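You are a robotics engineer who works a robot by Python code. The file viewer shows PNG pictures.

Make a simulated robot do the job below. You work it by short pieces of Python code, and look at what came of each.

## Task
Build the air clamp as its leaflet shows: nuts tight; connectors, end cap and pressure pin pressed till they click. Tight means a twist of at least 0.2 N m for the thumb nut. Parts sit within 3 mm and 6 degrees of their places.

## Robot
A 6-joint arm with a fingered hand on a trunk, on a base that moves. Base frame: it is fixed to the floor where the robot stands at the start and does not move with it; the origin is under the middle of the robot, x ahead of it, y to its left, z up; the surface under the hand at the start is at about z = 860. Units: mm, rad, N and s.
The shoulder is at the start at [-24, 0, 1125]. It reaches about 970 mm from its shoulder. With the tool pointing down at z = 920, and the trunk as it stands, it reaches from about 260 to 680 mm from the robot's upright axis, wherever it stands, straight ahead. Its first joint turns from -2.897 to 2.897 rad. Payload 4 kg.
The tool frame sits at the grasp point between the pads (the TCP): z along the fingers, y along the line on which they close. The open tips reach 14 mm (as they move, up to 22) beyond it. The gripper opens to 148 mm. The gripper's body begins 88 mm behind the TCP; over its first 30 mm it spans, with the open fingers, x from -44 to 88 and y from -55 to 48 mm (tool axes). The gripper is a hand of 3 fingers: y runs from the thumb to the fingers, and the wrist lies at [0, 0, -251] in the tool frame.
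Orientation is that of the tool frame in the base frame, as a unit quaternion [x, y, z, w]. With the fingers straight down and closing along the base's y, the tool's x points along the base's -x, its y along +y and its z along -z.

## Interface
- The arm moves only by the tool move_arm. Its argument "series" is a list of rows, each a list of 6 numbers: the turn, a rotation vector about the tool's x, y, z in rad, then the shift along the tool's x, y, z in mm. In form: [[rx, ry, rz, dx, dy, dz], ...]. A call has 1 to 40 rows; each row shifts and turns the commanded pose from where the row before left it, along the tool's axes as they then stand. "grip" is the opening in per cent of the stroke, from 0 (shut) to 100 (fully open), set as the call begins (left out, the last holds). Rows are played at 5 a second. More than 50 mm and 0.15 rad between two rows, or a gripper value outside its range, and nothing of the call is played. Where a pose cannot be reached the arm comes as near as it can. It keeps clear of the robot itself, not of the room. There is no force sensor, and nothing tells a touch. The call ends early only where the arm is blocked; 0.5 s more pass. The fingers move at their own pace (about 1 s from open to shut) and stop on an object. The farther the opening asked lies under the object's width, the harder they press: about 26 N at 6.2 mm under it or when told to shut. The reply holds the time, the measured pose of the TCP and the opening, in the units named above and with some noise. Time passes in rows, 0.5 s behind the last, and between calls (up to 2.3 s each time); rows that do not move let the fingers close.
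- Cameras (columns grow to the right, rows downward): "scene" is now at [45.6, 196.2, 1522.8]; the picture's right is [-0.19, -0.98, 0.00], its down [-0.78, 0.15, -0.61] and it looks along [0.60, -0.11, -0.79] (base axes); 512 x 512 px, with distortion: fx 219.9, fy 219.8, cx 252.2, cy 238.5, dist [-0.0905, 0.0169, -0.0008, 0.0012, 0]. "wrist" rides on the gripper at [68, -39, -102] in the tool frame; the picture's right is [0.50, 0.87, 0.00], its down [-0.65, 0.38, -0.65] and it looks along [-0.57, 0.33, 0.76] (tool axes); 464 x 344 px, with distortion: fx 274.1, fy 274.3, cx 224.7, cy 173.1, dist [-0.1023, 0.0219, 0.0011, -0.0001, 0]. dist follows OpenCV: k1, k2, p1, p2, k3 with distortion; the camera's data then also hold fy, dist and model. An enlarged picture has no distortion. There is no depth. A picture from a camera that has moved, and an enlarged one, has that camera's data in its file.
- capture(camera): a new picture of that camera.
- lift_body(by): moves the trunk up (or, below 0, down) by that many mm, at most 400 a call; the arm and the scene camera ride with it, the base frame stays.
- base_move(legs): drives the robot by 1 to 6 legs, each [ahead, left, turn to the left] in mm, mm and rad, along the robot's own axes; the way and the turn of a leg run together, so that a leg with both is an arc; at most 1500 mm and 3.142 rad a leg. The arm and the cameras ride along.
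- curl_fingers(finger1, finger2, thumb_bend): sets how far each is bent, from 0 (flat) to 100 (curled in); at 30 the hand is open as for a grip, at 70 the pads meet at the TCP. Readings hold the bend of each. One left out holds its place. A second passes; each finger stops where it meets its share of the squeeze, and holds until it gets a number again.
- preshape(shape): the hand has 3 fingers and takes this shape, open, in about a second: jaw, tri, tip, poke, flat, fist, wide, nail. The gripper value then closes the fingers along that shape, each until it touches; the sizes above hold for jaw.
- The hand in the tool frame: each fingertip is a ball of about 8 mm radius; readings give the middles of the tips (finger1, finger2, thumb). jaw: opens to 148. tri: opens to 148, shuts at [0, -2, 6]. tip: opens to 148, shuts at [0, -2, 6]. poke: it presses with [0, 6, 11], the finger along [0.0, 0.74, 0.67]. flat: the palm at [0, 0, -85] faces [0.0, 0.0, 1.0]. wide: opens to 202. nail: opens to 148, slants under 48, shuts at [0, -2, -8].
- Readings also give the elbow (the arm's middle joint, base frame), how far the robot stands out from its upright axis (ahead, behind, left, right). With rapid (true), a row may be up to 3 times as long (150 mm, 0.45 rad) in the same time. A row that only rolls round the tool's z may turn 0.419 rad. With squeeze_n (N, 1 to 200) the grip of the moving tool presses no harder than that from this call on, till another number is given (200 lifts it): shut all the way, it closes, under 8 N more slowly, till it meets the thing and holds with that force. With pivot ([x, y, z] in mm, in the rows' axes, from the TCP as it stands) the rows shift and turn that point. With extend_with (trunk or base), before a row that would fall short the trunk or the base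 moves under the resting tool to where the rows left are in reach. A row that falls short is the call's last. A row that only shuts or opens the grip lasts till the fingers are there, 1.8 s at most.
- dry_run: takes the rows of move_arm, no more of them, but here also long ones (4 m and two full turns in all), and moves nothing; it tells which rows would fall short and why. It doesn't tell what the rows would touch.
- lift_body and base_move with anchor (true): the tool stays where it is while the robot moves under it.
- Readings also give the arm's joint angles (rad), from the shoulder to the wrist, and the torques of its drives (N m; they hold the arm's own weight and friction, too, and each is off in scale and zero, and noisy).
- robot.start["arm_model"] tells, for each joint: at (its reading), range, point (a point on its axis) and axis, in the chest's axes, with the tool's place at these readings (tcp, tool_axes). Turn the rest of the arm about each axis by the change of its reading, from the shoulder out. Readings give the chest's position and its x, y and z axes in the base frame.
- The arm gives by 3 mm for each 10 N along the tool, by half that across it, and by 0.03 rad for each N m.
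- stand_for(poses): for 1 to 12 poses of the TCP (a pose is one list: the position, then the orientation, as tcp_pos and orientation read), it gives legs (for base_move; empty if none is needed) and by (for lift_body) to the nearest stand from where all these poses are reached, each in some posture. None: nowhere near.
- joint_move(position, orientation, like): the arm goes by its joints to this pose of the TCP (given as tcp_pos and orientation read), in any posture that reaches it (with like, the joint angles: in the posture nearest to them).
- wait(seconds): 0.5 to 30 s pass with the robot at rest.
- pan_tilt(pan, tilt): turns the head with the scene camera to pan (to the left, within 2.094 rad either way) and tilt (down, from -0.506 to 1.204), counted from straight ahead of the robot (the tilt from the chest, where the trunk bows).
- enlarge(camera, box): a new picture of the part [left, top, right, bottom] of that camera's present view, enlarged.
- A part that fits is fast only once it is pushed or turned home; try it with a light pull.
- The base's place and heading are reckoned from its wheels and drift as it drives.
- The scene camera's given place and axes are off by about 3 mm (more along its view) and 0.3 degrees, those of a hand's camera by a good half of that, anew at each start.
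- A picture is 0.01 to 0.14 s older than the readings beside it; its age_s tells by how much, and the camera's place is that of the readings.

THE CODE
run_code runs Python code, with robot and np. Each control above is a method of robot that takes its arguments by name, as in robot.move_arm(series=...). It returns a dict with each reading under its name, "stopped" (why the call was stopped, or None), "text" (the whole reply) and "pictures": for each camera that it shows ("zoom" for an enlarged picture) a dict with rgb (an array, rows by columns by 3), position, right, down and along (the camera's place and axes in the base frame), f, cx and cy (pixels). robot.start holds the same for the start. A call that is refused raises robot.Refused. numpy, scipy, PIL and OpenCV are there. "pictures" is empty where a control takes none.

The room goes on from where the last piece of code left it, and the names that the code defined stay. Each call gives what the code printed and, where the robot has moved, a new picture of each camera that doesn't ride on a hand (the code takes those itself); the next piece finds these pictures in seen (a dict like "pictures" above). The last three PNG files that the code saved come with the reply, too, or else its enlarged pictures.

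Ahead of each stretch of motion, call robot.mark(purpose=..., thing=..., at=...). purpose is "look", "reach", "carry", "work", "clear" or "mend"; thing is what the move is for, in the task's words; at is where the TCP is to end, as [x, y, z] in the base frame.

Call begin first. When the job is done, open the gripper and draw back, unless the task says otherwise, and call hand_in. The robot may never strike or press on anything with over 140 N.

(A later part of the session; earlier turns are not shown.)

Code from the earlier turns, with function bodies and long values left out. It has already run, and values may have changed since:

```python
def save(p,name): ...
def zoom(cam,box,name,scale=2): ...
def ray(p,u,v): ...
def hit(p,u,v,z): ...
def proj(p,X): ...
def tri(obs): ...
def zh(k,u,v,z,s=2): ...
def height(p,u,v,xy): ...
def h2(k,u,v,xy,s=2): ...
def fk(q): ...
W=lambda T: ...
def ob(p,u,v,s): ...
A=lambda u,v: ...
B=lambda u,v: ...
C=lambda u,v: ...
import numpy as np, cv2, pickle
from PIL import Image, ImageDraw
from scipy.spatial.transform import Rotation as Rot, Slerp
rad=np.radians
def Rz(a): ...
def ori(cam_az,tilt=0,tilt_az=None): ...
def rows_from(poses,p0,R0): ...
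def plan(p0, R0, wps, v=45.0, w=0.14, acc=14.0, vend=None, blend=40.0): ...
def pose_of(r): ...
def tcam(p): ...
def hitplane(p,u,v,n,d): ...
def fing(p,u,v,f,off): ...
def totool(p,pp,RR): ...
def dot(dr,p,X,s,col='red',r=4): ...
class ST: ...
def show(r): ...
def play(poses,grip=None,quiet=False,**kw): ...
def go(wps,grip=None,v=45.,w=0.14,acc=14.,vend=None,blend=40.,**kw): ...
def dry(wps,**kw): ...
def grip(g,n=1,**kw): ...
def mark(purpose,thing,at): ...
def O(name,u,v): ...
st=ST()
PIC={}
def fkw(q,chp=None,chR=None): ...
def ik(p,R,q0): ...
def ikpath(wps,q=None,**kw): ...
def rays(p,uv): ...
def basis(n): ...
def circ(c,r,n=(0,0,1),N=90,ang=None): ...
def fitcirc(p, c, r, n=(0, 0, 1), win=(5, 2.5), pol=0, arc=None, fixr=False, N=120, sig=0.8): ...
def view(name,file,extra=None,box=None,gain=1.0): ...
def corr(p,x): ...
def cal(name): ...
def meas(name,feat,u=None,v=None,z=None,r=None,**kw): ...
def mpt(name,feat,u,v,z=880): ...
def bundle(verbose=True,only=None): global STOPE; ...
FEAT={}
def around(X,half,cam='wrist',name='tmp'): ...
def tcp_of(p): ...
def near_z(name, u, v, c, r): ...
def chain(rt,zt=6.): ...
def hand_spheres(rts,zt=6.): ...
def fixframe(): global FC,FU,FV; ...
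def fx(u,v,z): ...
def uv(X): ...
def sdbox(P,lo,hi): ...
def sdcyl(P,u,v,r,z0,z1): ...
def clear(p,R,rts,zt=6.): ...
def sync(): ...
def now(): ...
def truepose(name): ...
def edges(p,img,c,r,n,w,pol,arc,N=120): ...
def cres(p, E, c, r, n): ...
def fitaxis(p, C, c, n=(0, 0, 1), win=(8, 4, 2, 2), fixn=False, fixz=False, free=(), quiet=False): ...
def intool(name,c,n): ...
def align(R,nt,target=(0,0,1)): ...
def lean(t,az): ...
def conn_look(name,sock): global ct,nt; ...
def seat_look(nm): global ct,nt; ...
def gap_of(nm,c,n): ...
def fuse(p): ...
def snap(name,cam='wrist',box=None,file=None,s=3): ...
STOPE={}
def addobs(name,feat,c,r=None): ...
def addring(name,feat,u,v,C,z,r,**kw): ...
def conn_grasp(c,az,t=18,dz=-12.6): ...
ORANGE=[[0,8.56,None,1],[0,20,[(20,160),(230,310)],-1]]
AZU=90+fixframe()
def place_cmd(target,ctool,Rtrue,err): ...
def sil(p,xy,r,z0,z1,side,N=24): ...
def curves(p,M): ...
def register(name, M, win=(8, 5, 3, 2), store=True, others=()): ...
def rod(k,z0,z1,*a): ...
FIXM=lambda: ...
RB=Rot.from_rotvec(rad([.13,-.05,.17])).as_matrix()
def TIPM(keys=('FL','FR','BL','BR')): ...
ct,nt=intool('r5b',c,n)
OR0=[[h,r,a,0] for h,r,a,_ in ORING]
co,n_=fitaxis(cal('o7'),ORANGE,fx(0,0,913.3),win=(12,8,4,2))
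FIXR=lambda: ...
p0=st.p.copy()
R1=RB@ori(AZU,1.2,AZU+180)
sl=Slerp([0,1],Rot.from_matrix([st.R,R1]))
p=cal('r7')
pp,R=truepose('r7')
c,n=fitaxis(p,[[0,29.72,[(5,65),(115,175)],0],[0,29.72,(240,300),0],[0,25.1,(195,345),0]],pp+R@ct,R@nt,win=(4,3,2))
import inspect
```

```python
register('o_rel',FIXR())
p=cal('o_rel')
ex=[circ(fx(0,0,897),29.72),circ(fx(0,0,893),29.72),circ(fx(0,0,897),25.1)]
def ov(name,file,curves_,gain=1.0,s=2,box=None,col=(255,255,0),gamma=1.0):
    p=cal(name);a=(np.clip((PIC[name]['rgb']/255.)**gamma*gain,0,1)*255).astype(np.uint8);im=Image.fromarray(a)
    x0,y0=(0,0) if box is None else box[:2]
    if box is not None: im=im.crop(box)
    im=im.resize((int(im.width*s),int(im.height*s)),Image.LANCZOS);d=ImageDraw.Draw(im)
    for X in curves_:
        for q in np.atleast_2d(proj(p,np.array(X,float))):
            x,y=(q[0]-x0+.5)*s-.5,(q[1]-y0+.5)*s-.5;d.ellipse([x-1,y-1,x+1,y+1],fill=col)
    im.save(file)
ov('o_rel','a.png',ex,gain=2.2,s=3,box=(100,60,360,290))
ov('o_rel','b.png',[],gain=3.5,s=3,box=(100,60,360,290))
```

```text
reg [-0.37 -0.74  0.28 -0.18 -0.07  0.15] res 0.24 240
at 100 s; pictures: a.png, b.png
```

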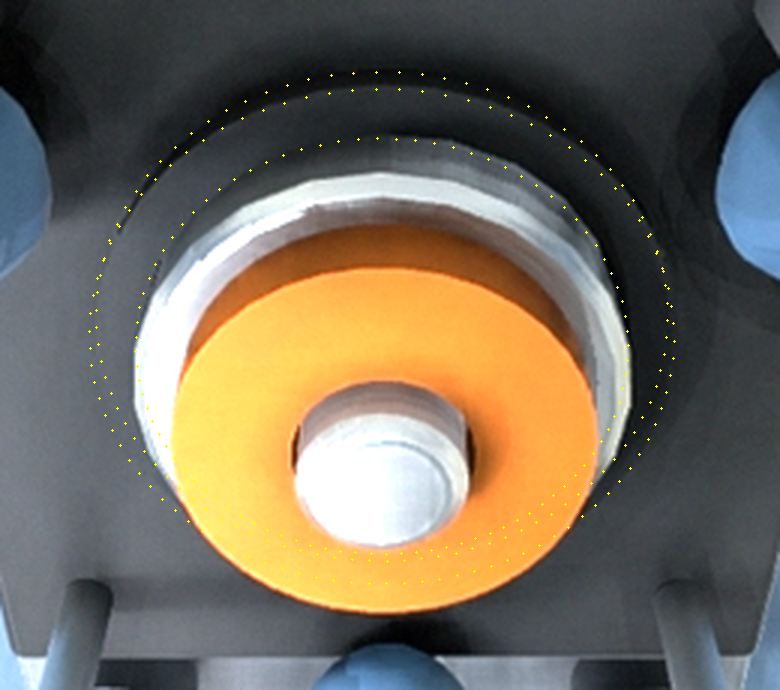

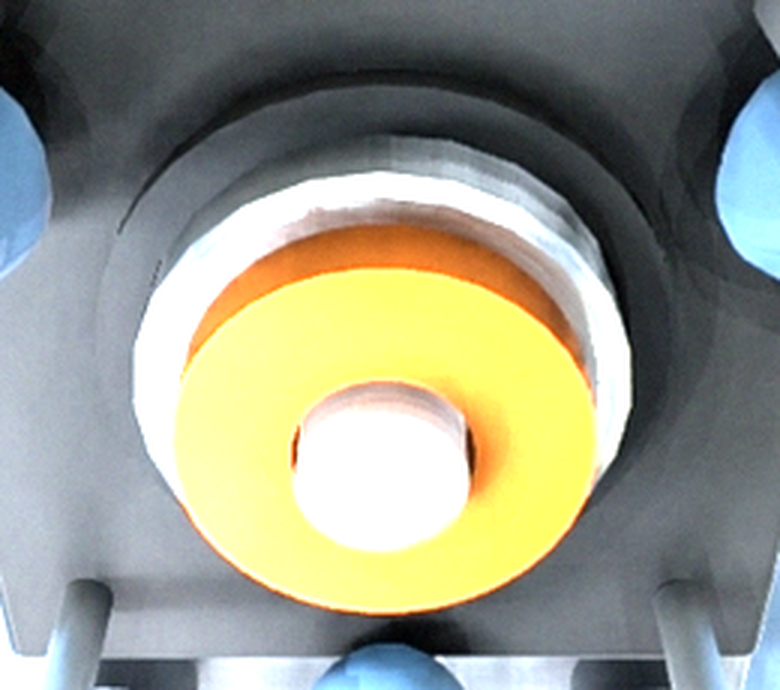

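```python
snap('s_pr0',cam='scene',box=[345,180,425,260],file='a.png',s=2)
print([ (k,v['cam'],v['stop']) for k,v in PIC.items()])
print(FEAT.keys())
```

```text
[('t1', 'wrist', 1), ('t1a', 'wrist', 1), ('t1b', 'wrist', 1), ('s2tray', 'scene', 1), ('zfix', 'scene', 0), ('ztray', 'scene', 0), ('zwfix', 'wrist', 0), ('zwfix2', 'wrist', 0), ('t2', 'wrist', 2), ('tmp', 'wrist', 48), ('t2a', 'wrist', 2), ('t2b', 'wrist', 2), ('t2c', 'wrist', 2), ('t2d', 'wrist', 2), ('t3', 'wrist', 3), ('t3a', 'wrist', 3), ('t3b', 'wrist', 3), ('t4a', 'wrist', 5), ('t5a', 'wrist', 6), ('f1', 'wrist', 7), ('f1a', 'wrist', 7), ('f1s', 'scene', 7), ('f1b', 'wrist', 7), ('f1c', 'wrist', 7), ('f1d', 'wrist', 7), ('f2', 'wrist', 8), ('f2z', 'wrist', 8), ('f3', 'wrist', 9), ('f3z', 'wrist', 9), ('f4', 'wrist', 10), ('f4z', 'wrist', 10), ('f5', 'wrist', 11), ('f5z', 'wrist', 11), ('f6', 'wrist', 12), ('f6z', 'wrist', 12), ('f7', 'wrist', 13), ('f8', 'wrist', 14), ('f9', 'wrist', 15), ('f10', 'wrist', 17), ('f11', 'wrist', 18), ('f12', 'wrist', 19), ('c1', 'wrist', 21), ('c1a', 'wrist', 21), ('c1s', 'scene', 21), ('c1b', 'wrist', 21), ('c2', 'wrist', 22), ('c3', 'wrist', 23), ('c4', 'wrist', 24), ('c5', 'wrist', 25), ('c6', 'wrist', 26), ('c6z', 'wrist', 26), ('c6f', 'wrist', 26), ('c6y', 'wrist', 26), ('c7', 'wrist', 27), ('c7z', 'wrist', 27), ('c8', 'wrist', 28), ('c8z', 'wrist', 28), ('c9', 'wrist', 29), ('c9z', 'wrist', 29), ('c10', 'wrist', 31), ('c11', 'wrist', 31), ('c12', 'wrist', 32), ('c13', 'wrist', 33), ('c14', 'wrist', 36), ('c15', 'wrist', 37), ('o1', 'wrist', 40), ('o1a', 'wrist', 40), ('o1b', 'wrist', 40), ('o1c', 'wrist', 40), ('o2', 'wrist', 41), ('o3', 'wrist', 42), ('o4', 'wrist', 43), ('o4a', 'wrist', 43), ('o4s', 'scene', 43), ('o4b', 'wrist', 43), ('o4c', 'wrist', 43), ('o4FL',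 'wrist', 43), ('o4BL', 'wrist', 43), ('o4FR', 'wrist', 43), ('o4BR', 'wrist', 43), ('o5', 'wrist', 44), ('o5s', 'scene', 44), ('o6', 'wrist', 45), ('o7', 'wrist', 46), ('r1', 'wrist', 48), ('r1a', 'wrist', 48), ('r1b', 'wrist', 48), ('r1c', 'wrist', 48), ('r2', 'wrist', 49), ('r3', 'wrist', 50), ('r4', 'wrist', 51), ('r5', 'wrist', 52), ('r5b', 'wrist', 52), ('r6', 'wrist', 53), ('r7', 'wrist', 54), ('o_pre', 'wrist', 54), ('o_rel', 'wrist', 55), ('s_pr0', 'scene', 55)]
dict_keys(['conn2', 'conn1', 'nut2', 'nut3', 'nut4', 'orange_h', 'green_h', 'hFL', 'hFR', 'hpin', 's1', 's2', 'FL', 'FR', 'BL', 'BR', 'spig', 'plFL', 'plBR', 'nut1', 'levA', 'levB', 'levC', 'hold2', 's1o', 'ctop1', 's2o', 'white_h', 'blue_h', 'brass_h', 'orange_o', 'white_o', 'ring_o4', 'oring', 'hmid', 'hBR', 'green_o'])
at 100 s; pictures: a.png
```

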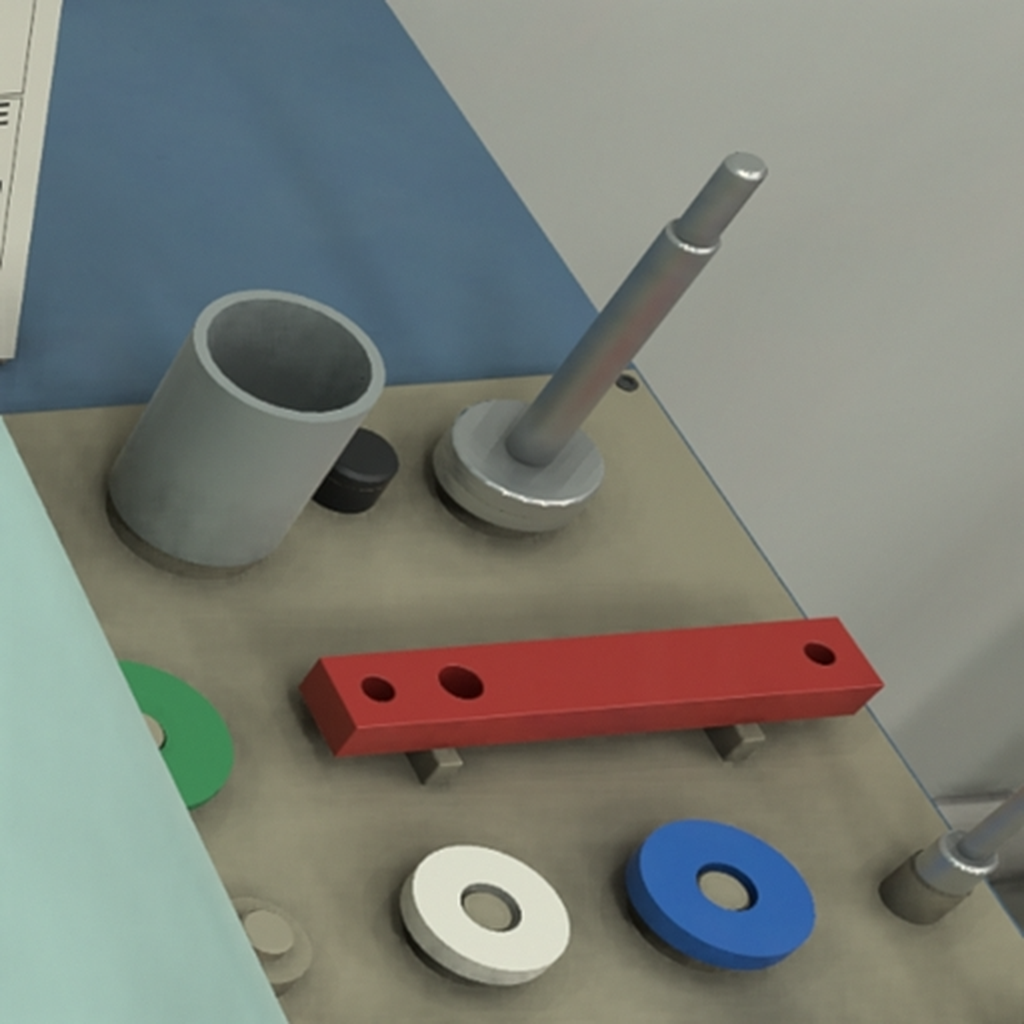

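```python
P_top=np.array([678,-369,1010.]);P_bot=np.array([678,-369,888.]);T_top=np.array([673,-258,945.])
for n in PIC:
    p=cal(n);h,w=PIC[n]['rgb'].shape[:2];o=[]
    for nm,X in (('ptop',P_top),('pbot',P_bot),('ttop',T_top)):
        d=(X-p['position'])@p['along']
        if d>20:
            q=proj(p,X)
            if 0<q[0]<w and 0<q[1]<h and abs((X-p['position'])@p['right']/d)<1.3 and abs((X-p['position'])@p['down']/d)<1.3:o.append((nm,q.round(0).tolist(),round(d/p['f'],2)))
    if o:print(n,PIC[n]['cam'],(w,h),o)
```

```text
t1 wrist (464, 344) [('ptop', [207.0, 244.0], np.float64(1.67)), ('pbot', [209.0, 183.0], np.float64(1.93)), ('ttop', [241.0, 181.0], np.float64(1.52))]
s2tray scene (512, 512) [('pbot', [237.0, 118.0], np.float64(0.77)), ('ttop', [132.0, 78.0], np.float64(0.72))]
ztray scene (512, 512) [('pbot', [467.0, 148.0], np.float64(0.69)), ('ttop', [351.0, 103.0], np.float64(0.65))]
t2 wrist (464, 344) [('ptop', [334.0, 321.0], np.float64(1.2)), ('pbot', [319.0, 228.0], np.float64(1.42)), ('ttop', [375.0, 248.0], np.float64(0.97))]
tmp wrist (464, 344) [('pbot', [193.0, 324.0], np.float64(1.2))]
t2d wrist (464, 348) [('pbot', [417.0, 247.0], np.float64(0.69))]
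t3 wrist (464, 344) [('pbot', [328.0, 270.0], np.float64(1.26)), ('ttop', [397.0, 306.0], np.float64(0.81))]
o4 wrist (464, 344) [('pbot', [324.0, 344.0], np.float64(2.6))]
r1 wrist (464, 344) [('pbot', [193.0, 324.0], np.float64(1.2))]
s_pr0 scene (512, 512) [('ptop', [373.0, 85.0], np.float64(0.6)), ('pbot', [267.0, 223.0], np.float64(0.68)), ('ttop', [148.0, 177.0], np.float64(0.64))]
at 100 s; pictures: none, as the robot has not moved
```

```python
ov('t1','a.png',[],s=6,box=(170,140,290,270),gain=1.3)
ov('t2','b.png',[],s=6,box=(285,195,420,344),gain=1.3)
ov('t2d','c.png',[],s=4,box=(300,150,464,348),gain=1.3)
```

```text
at 100 s; pictures: a.png, b.png, c.png
```

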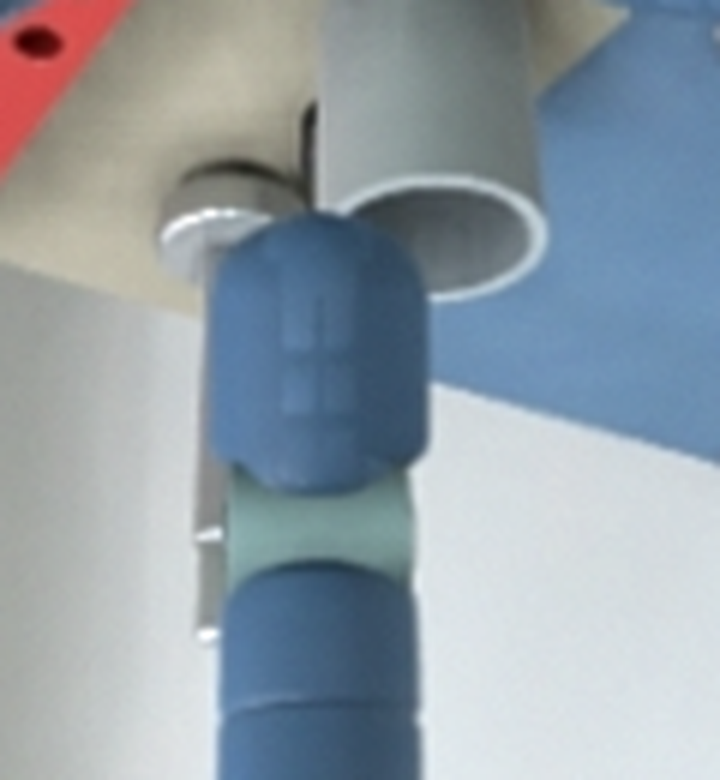

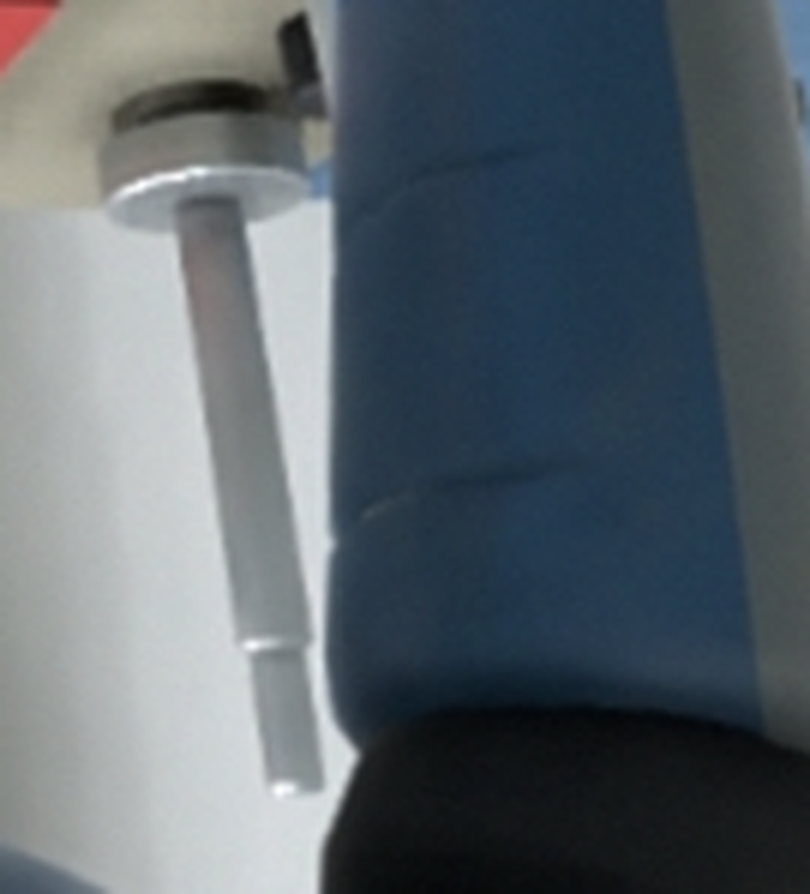

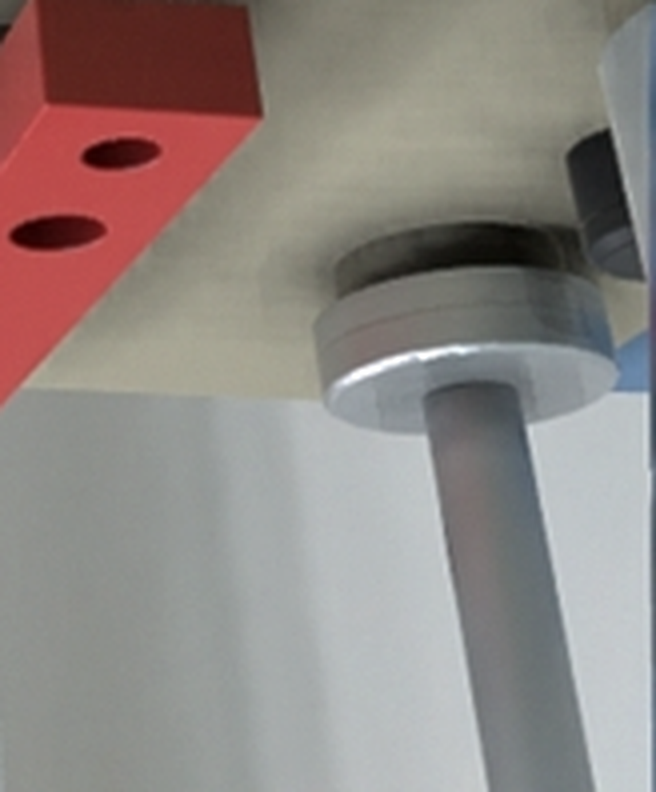

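```python
def px(box,s,u,v): return (box[0]+(u+.5)/s-.5,box[1]+(v+.5)/s-.5)
def tri2(obs):
    A=np.zeros((3,3));b=np.zeros(3);L=[]
    for n,q in obs:
        p=cal(n);d=rays(p,q)[0];d/=np.linalg.norm(d);o=np.array(p['position'],float);M=np.eye(3)-np.outer(d,d);A+=M;b+=M@o;L.append((M,o))
    X=np.linalg.solve(A,b);return X,[round(float(np.linalg.norm(M@(X-o))),2) for M,o in L]
b2=(285,195);b2d=(300,150)
print('top',tri2([('s_pr0',px((0,0),2,746,166)),('t2',px(b2,6,296,793))]))
print('shoulder',tri2([('s_pr0',px((0,0),2,693,236)),('t2',px(b2,6,275,651))]))
print('piston top',tri2([('s_pr0',px((0,0),2,528,452)),('t2',px(b2,6,209,201)),('t2d',px(b2d,4,471,391))]))
print('tube top',tri2([('s_pr0',px((0,0),2,289,354)),('t1',px((170,140),6,437,236))]))
```

```text
top (array([ 672.72, -362.16, 1016.7 ]), [0.08, 0.08])
shoulder (array([ 672.38, -361.78,  989.31]), [0.19, 0.19])
piston top (array([ 674.45, -363.47,  890.07]), [0.64, 0.35, 0.4])
tube top (array([ 678.15, -260.03,  939.17]), [0.46, 0.46])
at 100 s; pictures: none, as the robot has not moved
```

```python
PR=np.array([673.,-362.3])
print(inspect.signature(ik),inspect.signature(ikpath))
for l in st.log[-10:]:
    Rr=l[2];d=Rr@np.array([np.cos(rad(-30)),np.sin(rad(-30)),0]);print(l[0],l[1],round(np.degrees(np.arctan2(d[1],d[0])),1),l[3]['joint angles'])
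Rt=ori(15)
wps=[(np.r_[st.p[:2],1080],st.R),(np.r_[570,45,1085],ori(50)),(np.r_[PR,1052],Rt)]
dry(wps)
dry(wps+[(np.r_[PR,960],Rt),(np.r_[PR+[-5,3],1060],Rt),(np.r_[570,-100,1130],ori(35)),(np.r_[560,150,1130],ori(60)),(np.r_[FC,1125],ori(AZU))],v=50,w=.15,acc=50)
```

```text
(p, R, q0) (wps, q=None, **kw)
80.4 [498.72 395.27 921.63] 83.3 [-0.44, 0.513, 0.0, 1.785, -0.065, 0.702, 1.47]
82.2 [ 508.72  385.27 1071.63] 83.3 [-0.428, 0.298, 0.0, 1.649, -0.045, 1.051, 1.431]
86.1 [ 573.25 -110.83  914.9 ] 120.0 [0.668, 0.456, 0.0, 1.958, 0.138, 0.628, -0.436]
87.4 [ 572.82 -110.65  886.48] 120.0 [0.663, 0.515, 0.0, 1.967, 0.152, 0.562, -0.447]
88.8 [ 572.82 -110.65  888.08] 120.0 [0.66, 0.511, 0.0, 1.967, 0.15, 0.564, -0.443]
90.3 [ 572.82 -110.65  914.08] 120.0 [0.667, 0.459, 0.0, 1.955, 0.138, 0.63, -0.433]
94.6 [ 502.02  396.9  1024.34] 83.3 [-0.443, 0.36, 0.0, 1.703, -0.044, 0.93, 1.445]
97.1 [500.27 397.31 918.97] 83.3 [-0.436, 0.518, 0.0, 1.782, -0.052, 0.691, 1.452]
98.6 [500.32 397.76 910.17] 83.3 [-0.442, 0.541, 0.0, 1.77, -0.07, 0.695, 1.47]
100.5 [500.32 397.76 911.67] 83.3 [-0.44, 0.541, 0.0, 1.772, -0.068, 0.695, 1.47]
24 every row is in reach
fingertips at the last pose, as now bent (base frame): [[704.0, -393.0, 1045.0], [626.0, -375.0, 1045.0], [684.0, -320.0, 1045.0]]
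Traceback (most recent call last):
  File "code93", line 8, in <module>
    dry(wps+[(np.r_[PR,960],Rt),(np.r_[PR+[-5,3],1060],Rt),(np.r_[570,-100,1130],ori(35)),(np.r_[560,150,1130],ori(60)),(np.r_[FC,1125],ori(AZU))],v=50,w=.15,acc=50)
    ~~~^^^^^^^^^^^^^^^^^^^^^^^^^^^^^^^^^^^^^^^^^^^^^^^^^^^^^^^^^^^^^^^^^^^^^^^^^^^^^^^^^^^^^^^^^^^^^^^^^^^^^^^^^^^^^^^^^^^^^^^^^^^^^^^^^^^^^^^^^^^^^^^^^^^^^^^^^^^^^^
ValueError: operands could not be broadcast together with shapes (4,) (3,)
at 100 s; pictures: scene
```

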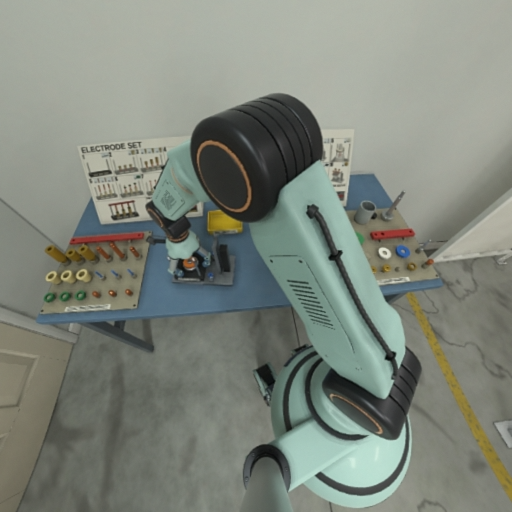

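```python
W2=wps+[(np.r_[PR,960],Rt),(np.r_[PR+[-5,3],1060],Rt),(np.r_[580,-100,1130],ori(35)),(np.r_[570,150,1130],ori(60)),(fx(0,0,1125),ori(AZU))]
dry(W2,v=50,w=.15,acc=50)
q=st.r['joint angles']
for p_,R_ in W2:
    out=ik(p_,R_,q);print(p_,out);q=out[0] if isinstance(out,tuple) else out
```

```text
39 every row is in reach
fingertips at the last pose, as now bent (base frame): [[542.0, 414.0, 1117.0], [495.0, 349.0, 1117.0], [466.0, 424.0, 1117.0]]
[ 500.32  397.76 1080.  ] (array([-0.46,  0.3 ,  0.  ,  1.62, -0.05,  1.09,  1.46]), np.float64(5.259678893669727e-13))
[ 570   45 1085] (array([0.34, 0.1 , 0.  , 1.88, 0.05, 1.03, 1.2 ]), np.float64(3.3328110832672776e-13))
[ 673.  -362.3 1052. ] (array([1.01, 0.85, 0.  , 0.8 , 0.11, 1.42, 1.15]), np.float64(6.14898878691973e-13))
[ 673.  -362.3  960. ] (array([0.99, 0.91, 0.  , 0.95, 0.12, 1.21, 1.14]), np.float64(2.584546347695345e-13))
[ 668.  -359.3 1060. ] (array([1.01, 0.83, 0.  , 0.83, 0.11, 1.41, 1.15]), np.float64(5.275756809495389e-13))
[ 580 -100 1130] (array([0.68, 0.15, 0.  , 1.7 , 0.09, 1.18, 1.11]), np.float64(3.1714151448613483e-13))
[ 570  150 1130] (array([0.09, 0.09, 0.  , 1.75, 0.01, 1.17, 1.3 ]), np.float64(3.9670770015374853e-13))
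[ 500.44  396.98 1125.  ] (array([-0.47,  0.28,  0.  ,  1.52, -0.06,  1.23,  1.47]), np.float64(1.1276888953959157e-12))
at 100 s; pictures: scene
```

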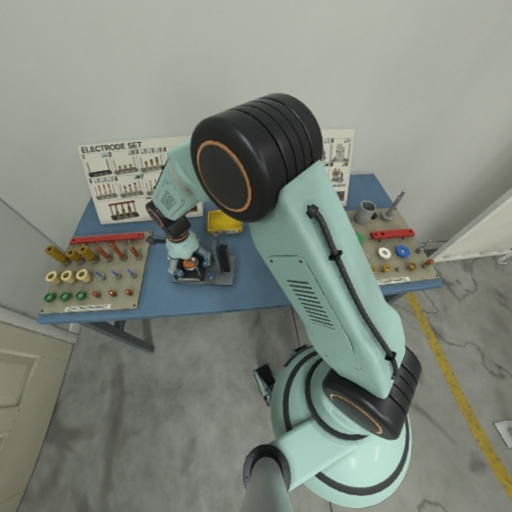

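```python
mark('clear','black O-ring',np.r_[st.p[:2],1062])
go([(np.r_[st.p[:2],1062],st.R)],v=40,acc=12,vend=25)
mark('reach','piston rod',np.r_[PR,1052])
go([(np.r_[570,45,1085],ori(50)),(np.r_[PR,1052],Rt)],grip=38,v=48,acc=16,vend=10)
snap('p1',file='a.png',s=2)
snap('p1a',box=around(np.r_[PR,890],60),file='b.png',s=2)
snap('p1s',cam='scene',box=[345,180,425,260],file='c.png',s=1.5)
```

```text
t 102.2 tcp [ 501.1  399.3 1062.2] err [0.78 1.54 0.2 ] rot err deg [ 0.06 -0.01  0.08] w 71.4 stopped None
  tips [[37.8, 22.0, 5.9], [-38.0, 22.0, 5.3], [-0.3, -44.0, 5.7]] q [-0.461, 0.319, 0.0, 1.642, -0.052, 1.042, 1.463] tau [-0.53, -22.33, -0.45, -5.56, -0.11, 0.21, -0.15]
t 106.5 tcp [ 671.7 -362.9 1049.5] err [-1.3 -0.6 -2.5] rot err deg [ 0.24  0.08 -0.06] w 56.7 stopped None
  tips [[30.9, 18.2, 5.9], [-30.8, 17.8, 6.2], [-0.1, -36.0, 5.7]] q [1.011, 0.857, 0.0, 0.803, 0.113, 1.417, 1.152] tau [1.49, -33.27, -0.58, -5.73, -0.09, 0.08, -0.13]
at 107 s; pictures: scene, a.png, b.png, c.png
```

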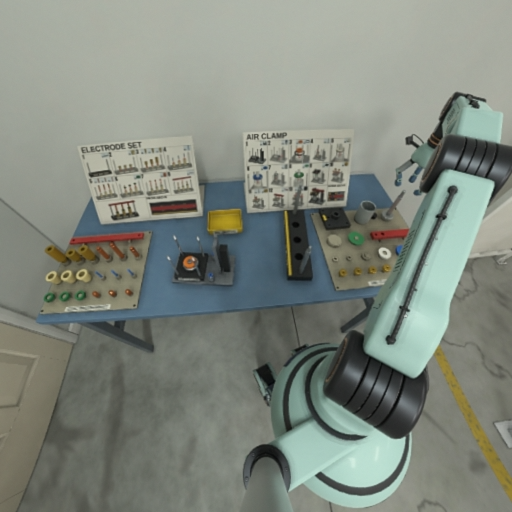

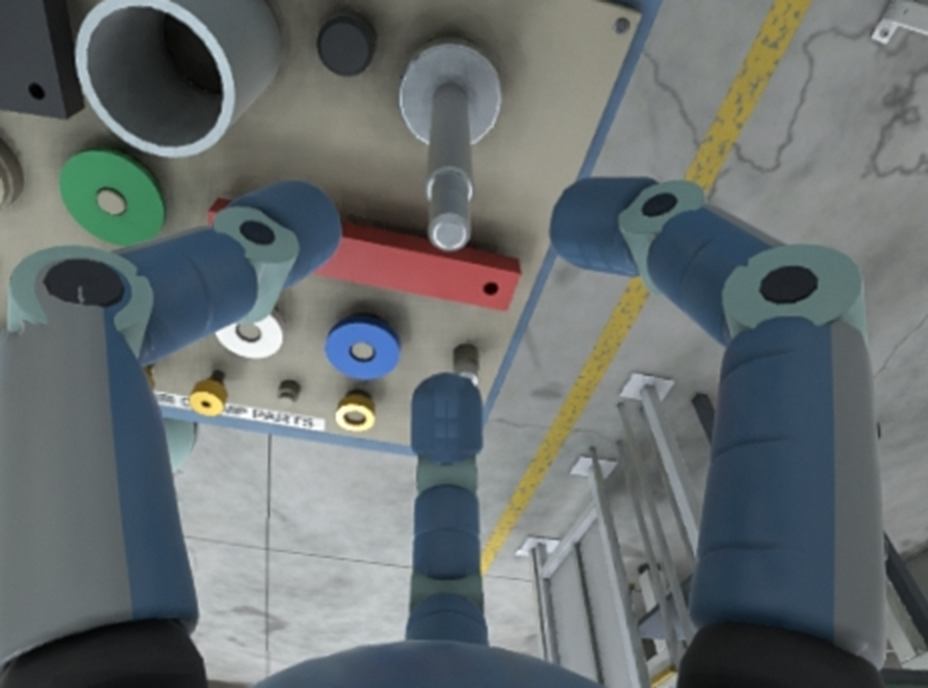

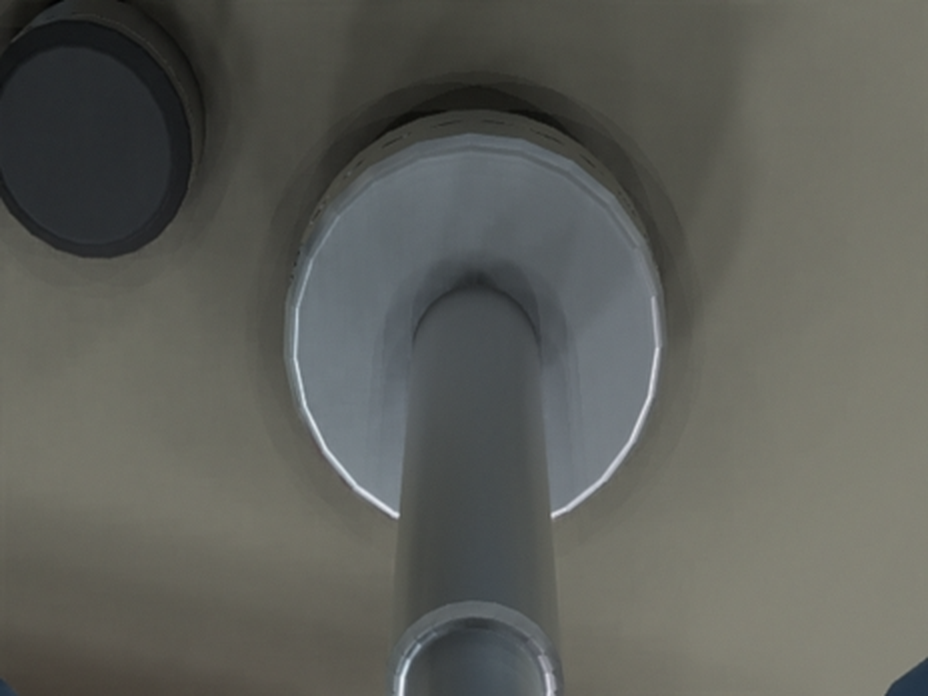

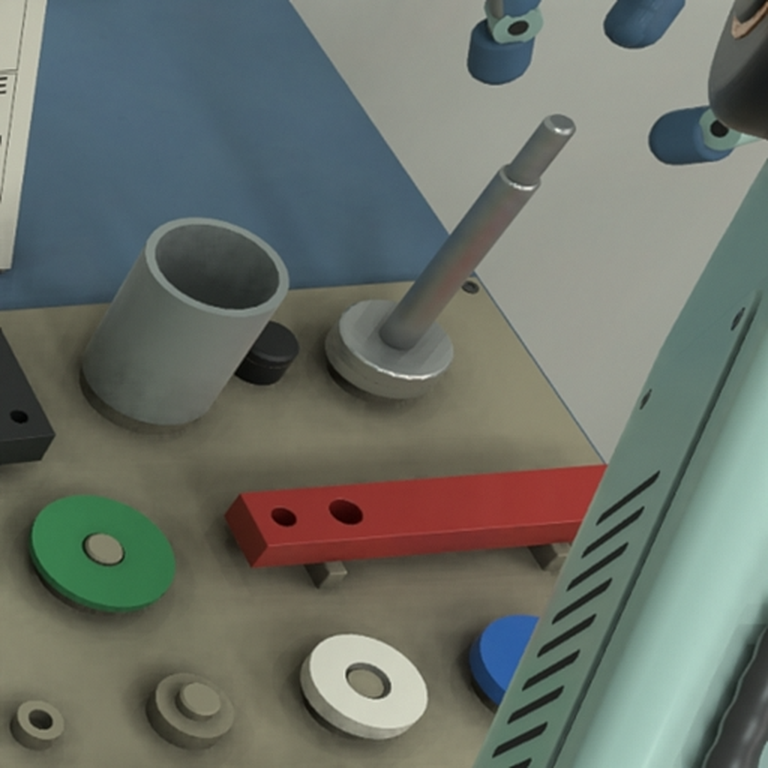

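```python
snap('p1b',box=[0,0,176,132],file='a.png',s=2)
snap('p1c',box=[95,140,265,225],file='b.png',s=2)
snap('p1d',box=[185,75,265,135],file='c.png',s=2)
```

```text
at 107 s; pictures: a.png, b.png, c.png
```

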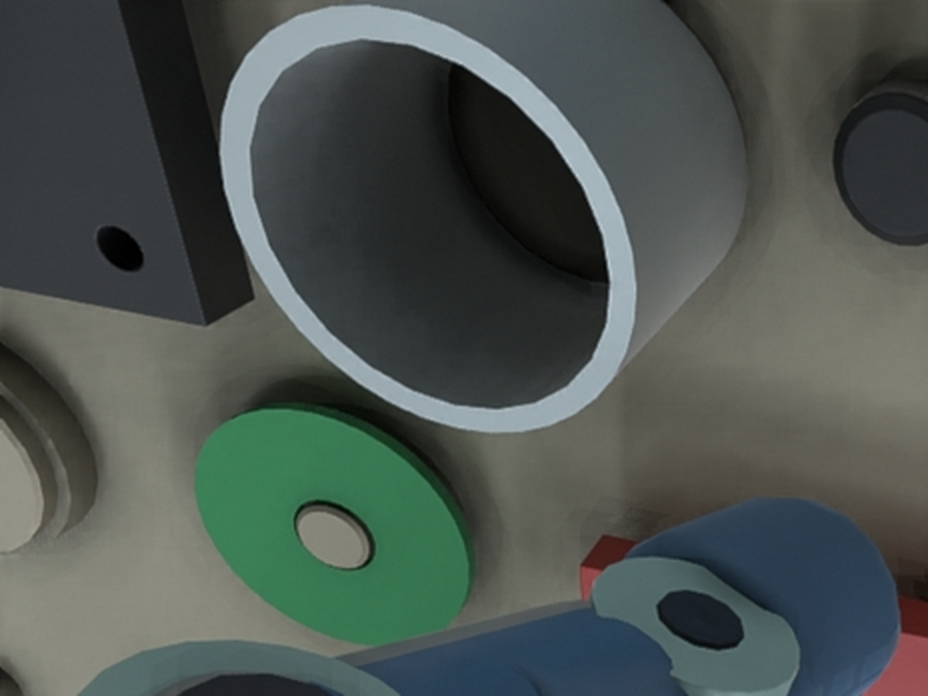

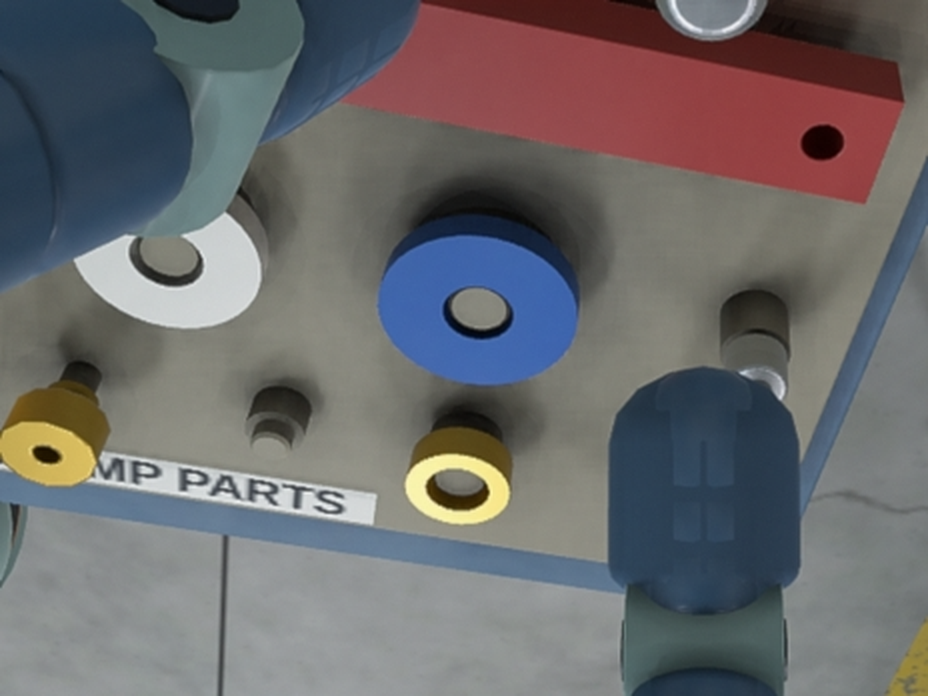

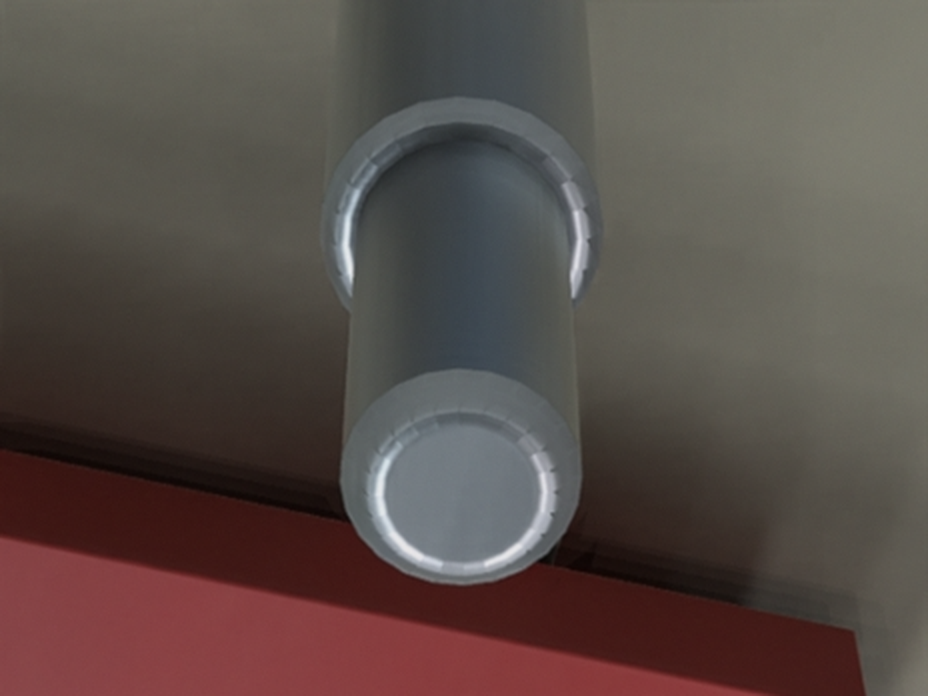

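```python
for k in ['green_h','green_o','hFR','blue_h','brass_h','levC','white_h','white_o']:print(k,FEAT[k])
meas('p1b','hFR',120,248,win=(4,2),pol=1)
meas('p1b','green_o',333,527,win=(6,3,2),arc=(90,215))
meas('p1c','levC',822,142,win=(4,2),pol=1)
meas('p1c','blue_h',479,311,win=(3,2),pol=1)
meas('p1c','blue_o',479,311,z=884.6,r=24.35,win=(4,2),arc=(-10,190))
meas('p1b','tube_o',428,215,z=939,r=29.5,win=(8,4,2),pol=-1)
meas('p1b','tube_i',428,215,z=939,r=25.3,win=(8,4,2),pol=1)
meas('p1s','tube_o',217,266,z=939,r=29.5,win=(4,2),pol=-1)
meas('p1s','tube_i',217,266,z=939,r=25.3,win=(4,2),pol=1)
meas('p1s','green_o',102,552,win=(4,2),arc=(170,20))
meas('p1s','white_o',366,681,win=(4,2),arc=(190,20))
meas('p1s','levB',345,512,win=(3,2),pol=1)
meas('p1s','levA',284,517,win=(3,2),pol=1)
meas('p1s','hFR',18,417,win=(3,2),pol=1)
view('p1b','a.png');view('p1c','b.png');view('p1s','c.png')
```

```text
green_h [ 575.3  -195.91  881.27    8.76]
green_o [ 575.2  -195.59  881.19   28.94]
hFR [ 636.26 -174.29  897.19    3.68]
blue_h [ 503.99 -349.28  883.8     8.53]
brass_h [ 440.93 -354.18  886.79    8.52]
levC [ 580.18 -412.75  894.91    4.27]
white_h [ 502.17 -275.64  884.85    8.58]
white_o [ 502.18 -275.64  884.9    22.01]
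p1b hFR [ 636.93 -174.87  897.19] r 3.82 res 0.03 n 120
p1b green_o [ 576.16 -196.07  881.19] r 28.83 res 0.01 n 38
p1c levC [ 580.95 -412.18  894.91] r 4.52 res 0.01 n 120
p1c blue_h [ 504.16 -349.13  883.8 ] r 8.59 res 0.02 n 105
p1c blue_o [ 504.61 -349.12  884.6 ] r 24.15 res 0.03 n 69
p1b tube_o [ 668.93 -250.05  939.  ] r 30.00 res 0.04 n 115
p1b tube_i [ 668.95 -250.04  939.  ] r 25.87 res 0.24 n 120
p1s tube_o [ 678.97 -260.3   939.  ] r 29.39 res 0.02 n 118
p1s tube_i [ 678.98 -260.3   939.  ] r 25.31 res 0.04 n 120
p1s green_o [ 575.01 -195.71  881.19] r 28.91 res 0.02 n 73
p1s white_o [ 502.09 -275.66  884.9 ] r 21.99 res 0.01 n 65
p1s levB [ 577.33 -294.81  894.88] r 6.52 res 0.06 n 120
p1s levA [ 576.68 -267.86  894.85] r 4.89 res 0.04 n 120
p1s hFR [ 636.01 -174.38  897.19] r 3.63 res 0.05 n 120
at 107 s; pictures: a.png, b.png, c.png
```

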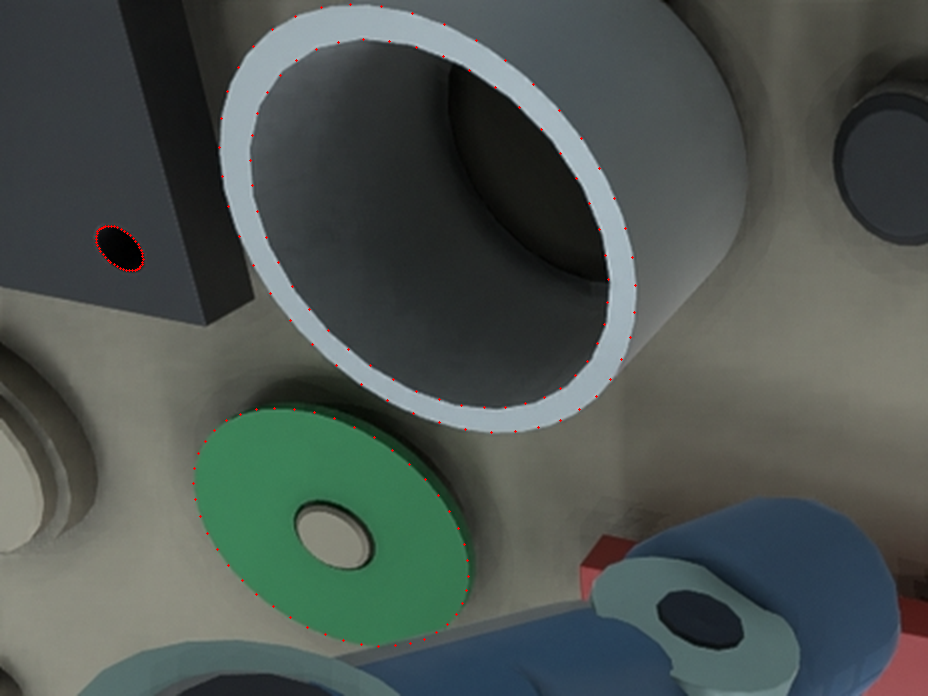

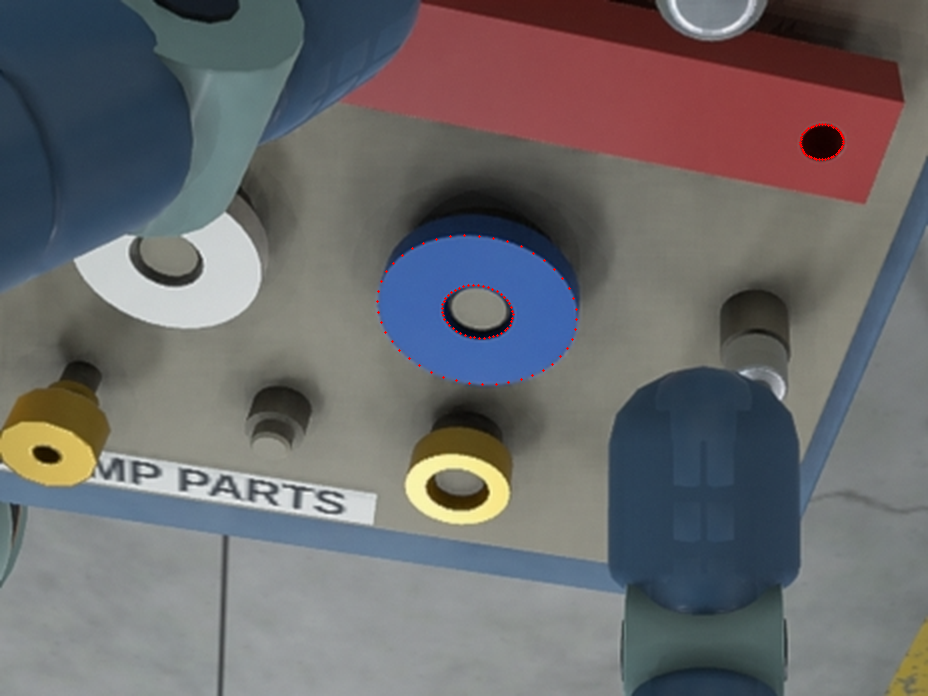

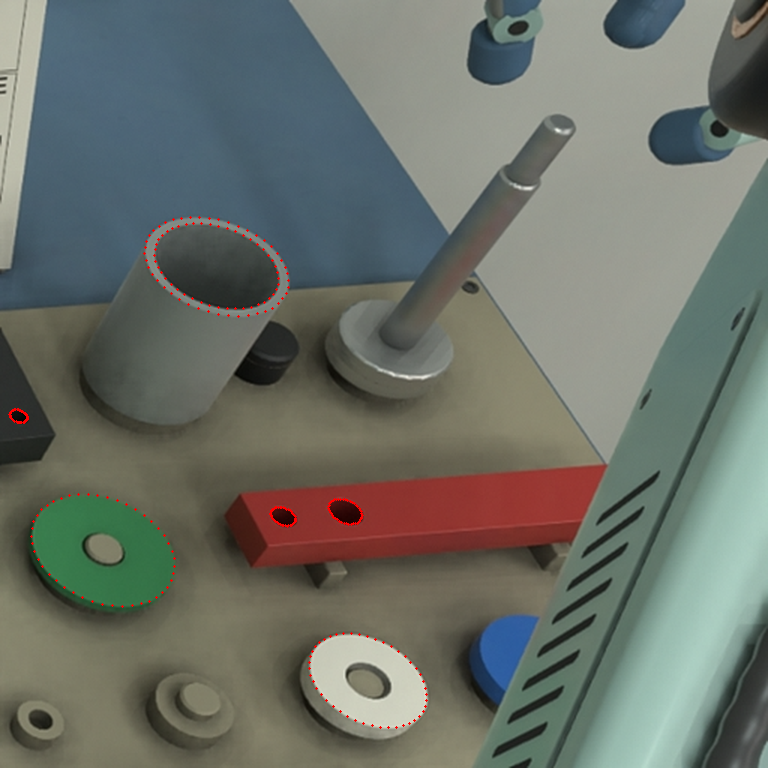

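```python
FEAT['tube_o']=np.r_[672,-254,947,29.];FEAT['tube_i']=np.r_[672,-254,947,25.]
mpt('p1d','prtop',463,493,1016);mpt('p1s','prtop',559,124.5,1016);mpt('s_pr0','prtop',746,166,1016)
mpt('p1a','pistop',474,345,890);mpt('s_pr0','pistop',528,452,890)
mpt('p1a','captop',85,146,884);mpt('p1','captop',347,49,884)
meas('s_pr0','tube_o',289,354,z=947,r=29,win=(4,2),pol=-1)
meas('s_pr0','white_o',488,907,win=(4,2),arc=(190,20))
meas('s_pr0','blue_o',722,888,win=(4,2),arc=(190,20))
meas('s_pr0','levC',819,654,win=(3,2),pol=1)
mpt('s_pr0','captop',362,455,884)
bundle(only=['tube_o','tube_i','prtop','pistop','captop','blue_o','white_o','green_o','levA','levB','levC','hFR'])
```

```text
s_pr0 tube_o [ 671.5  -253.62  947.  ] r 28.98 res 0.10 n 120
s_pr0 white_o [ 502.02 -275.61  884.9 ] r 22.01 res 0.08 n 65
s_pr0 blue_o [ 504.1  -349.72  884.6 ] r 24.24 res 0.04 n 65
s_pr0 levC [ 579.99 -412.55  894.91] r 4.40 res 0.13 n 120
wrist [ 0.79 -0.09 -0.19  1.37  0.88  4.07] sd [0.28 0.85 0.7  1.19 1.25 1.14]
scene [ 0.64 -5.15 -2.56  5.42 -1.58 -4.33] cost 39.5 315
  hFR [ 636.33 -174.41  897.12    3.72] sd [0.38 0.4  1.11]
  levA [ 576.85 -267.74  894.98    5.05] sd [0.37 0.45 1.12]
  levB [ 577.47 -294.61  895.03    6.68] sd [0.39 0.51 1.14]
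  levC [ 580.03 -412.22  895.16    4.42] sd [0.5  0.56 1.16]
  white_o [ 502.16 -275.41  885.02   21.98] sd [0.36 0.39 1.11]
  green_o [ 575.24 -195.59  881.18   28.93] sd [0.34 0.39 1.12]
  blue_o [ 503.88 -348.95  885.32   24.19] sd [0.48 0.5  1.16]
  tube_o [ 671.53 -253.46  947.36   28.92] sd [0.4  0.43 1.11]
  tube_i [ 671.55 -253.46  947.37   24.92] sd [0.4  0.44 1.11]
  prtop [ 673.42 -363.51 1015.97    1.  ] sd [0.48 0.5  1.14]
  pistop [ 674.29 -363.12  890.09    1.  ] sd [0.52 0.56 1.31]
  captop [ 682.54 -312.05  883.72    1.  ] sd [0.49 0.53 1.29]
   big zfix spig [ 0.48 -0.67] 0.0
   big zwfix BL [0.07 0.51] 0.0
   big p1s prtop [0.61 0.05] 0.0
   big s_pr0 pistop [-0.54 -0.18] 0.0
   big p1 captop [-0.7  -0.22] 0.0
at 107 s; pictures: none, as the robot has not moved
```

```python
p=cal('p1a')
c,r,e,n=fitcirc(p,np.r_[674,-363.2,889.],24.3,win=(6,3,2),arc=[(120,200),(340,60)]);print(c,r,e,n)
c,r,e,n=fitcirc(p,np.r_[674,-363.2,889.],24.3,win=(4,2),arc=[(120,200),(340,60),(230,310)]);print(c,r,e,n)
print('bottom edge z',near_z('p1a',474,110,c,24.3),'chamfer lower',near_z('p1a',474,134,c,24.3),'rod foot',near_z('p1a',474,284,c,8))
p=cal('p1d')
for z in (1013,1014,1015):
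    print(fitcirc(p,hit(p,*O('p1d',461,477)[1:],z),6,win=(4,2),arc=None))
for z in (986,987,988):
    print(fitcirc(p,hit(p,*O('p1d',462,228)[1:],z),8,win=(4,2),arc=(170,10)))
view('p1a','a.png');view('p1d','b.png')
print(truepose('p1a'))
```

```text
[ 673.02 -363.65  889.  ] 23.20648788999532 0.2258982714165183 50
[ 673.89 -363.26  889.  ] 23.873280259023176 0.3027155132156315 66
bottom edge z 878.2047138553855 chamfer lower 891.2982928245701 rod foot 891.556021232529
(array([ 672.5 , -363.64, 1013.  ]), np.float64(6.094850769608413), 0.2291550736195368, 104)
(array([ 673.04, -363.5 , 1014.  ]), np.float64(6.049732346838084), 0.17269756398110062, 104)
(array([ 673.58, -363.35, 1015.  ]), np.float64(6.006588932709102), 0.21855870132172922, 104)
(array([ 673.03, -363.5 ,  986.  ]), np.float64(8.048048376227726), 0.22312453122849957, 65)
(array([ 673.48, -363.38,  987.  ]), np.float64(7.999002272807314), 0.22871986725464208, 65)
(array([ 673.93, -363.27,  988.  ]), np.float64(7.9559715167810445), 0.24898044013767892, 65)
(array([ 671.28, -363.06, 1050.69]), array([[ 0.97, -0.26, -0.  ],
       [-0.26, -0.97,  0.  ],
       [-0.  , -0.  , -1.  ]]))
at 107 s; pictures: a.png, b.png
```

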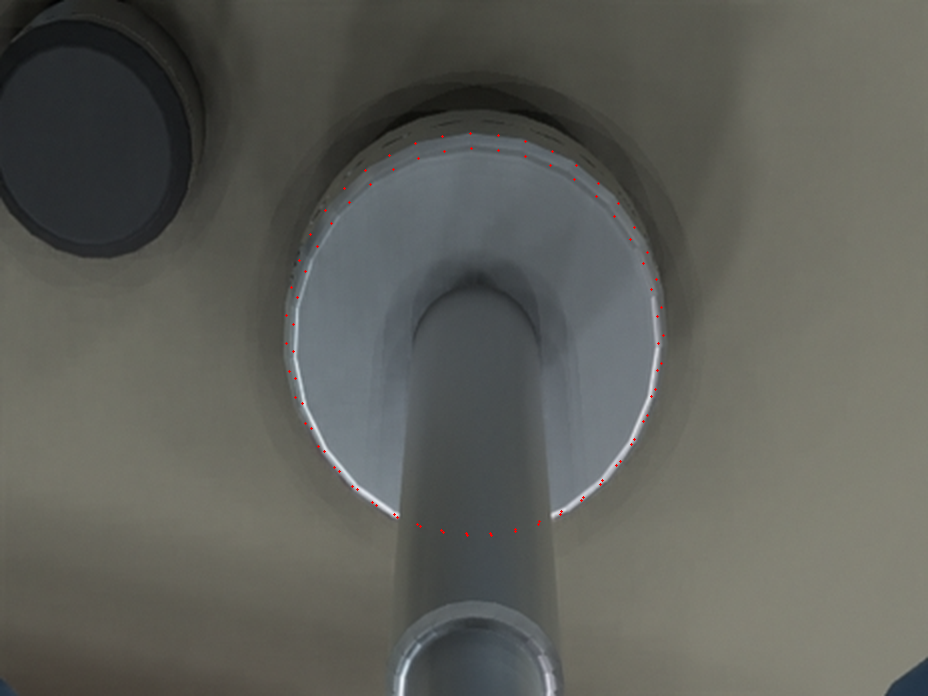

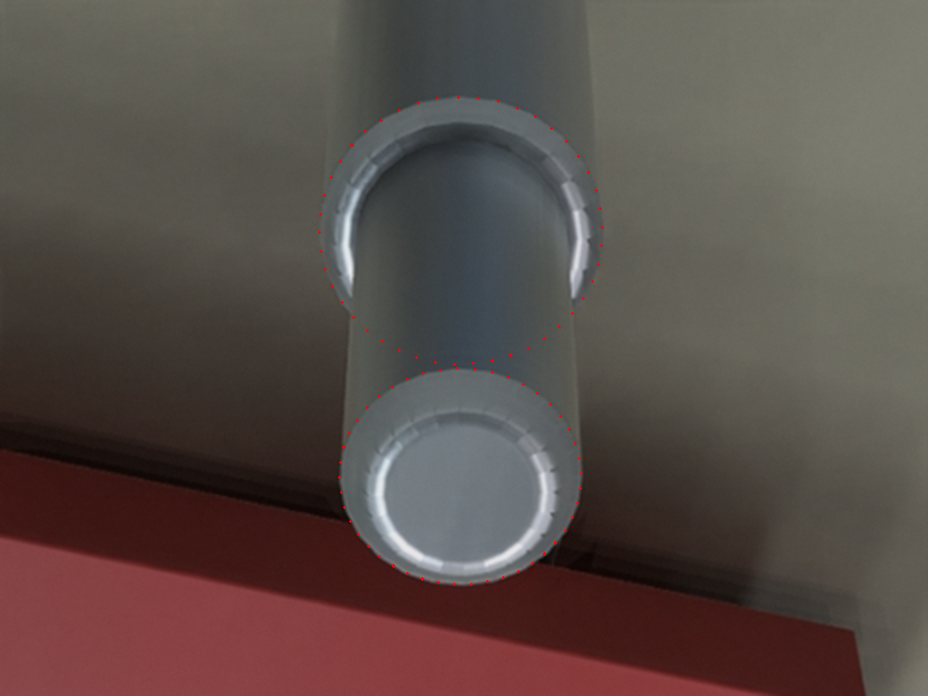

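```python
PR=np.array([673.6,-363.3])
mark('reach','piston rod',np.r_[PR,956])
go([(np.r_[PR+[1.2,0.4],1030],Rt),(np.r_[PR+[1.0,0.3],958],Rt)],grip=22,v=30,acc=12,vend=7)
snap('p2',box=[130,20,320,162],file='a.png',s=2)
p=cal('p2');print(fitcirc(p,np.r_[PR,889.5],24.2,win=(8,4,2),arc=(200,340)));print(truepose('p2')[0]);view('p2','a.png')
```

```text
t 108.2 tcp [ 676.5 -362.1  956.2] err [ 1.9  0.9 -1.8] rot err deg [0.13 0.1  0.05] w 33.1 stopped None
  tips [[20.9, 12.2, 6.2], [-21.7, 11.7, 5.5], [-0.5, -23.3, 5.7]] q [0.988, 0.929, 0.0, 0.932, 0.117, 1.213, 1.148] tau [1.46, -33.78, -0.25, -5.6, -0.03, 0.07, -0.14]
(array([ 676.24, -364.28,  889.5 ]), np.float64(22.847586194239977), 0.3641250645170779, 36)
[ 676.63 -362.32  956.43]
at 108 s; pictures: scene, a.png
```

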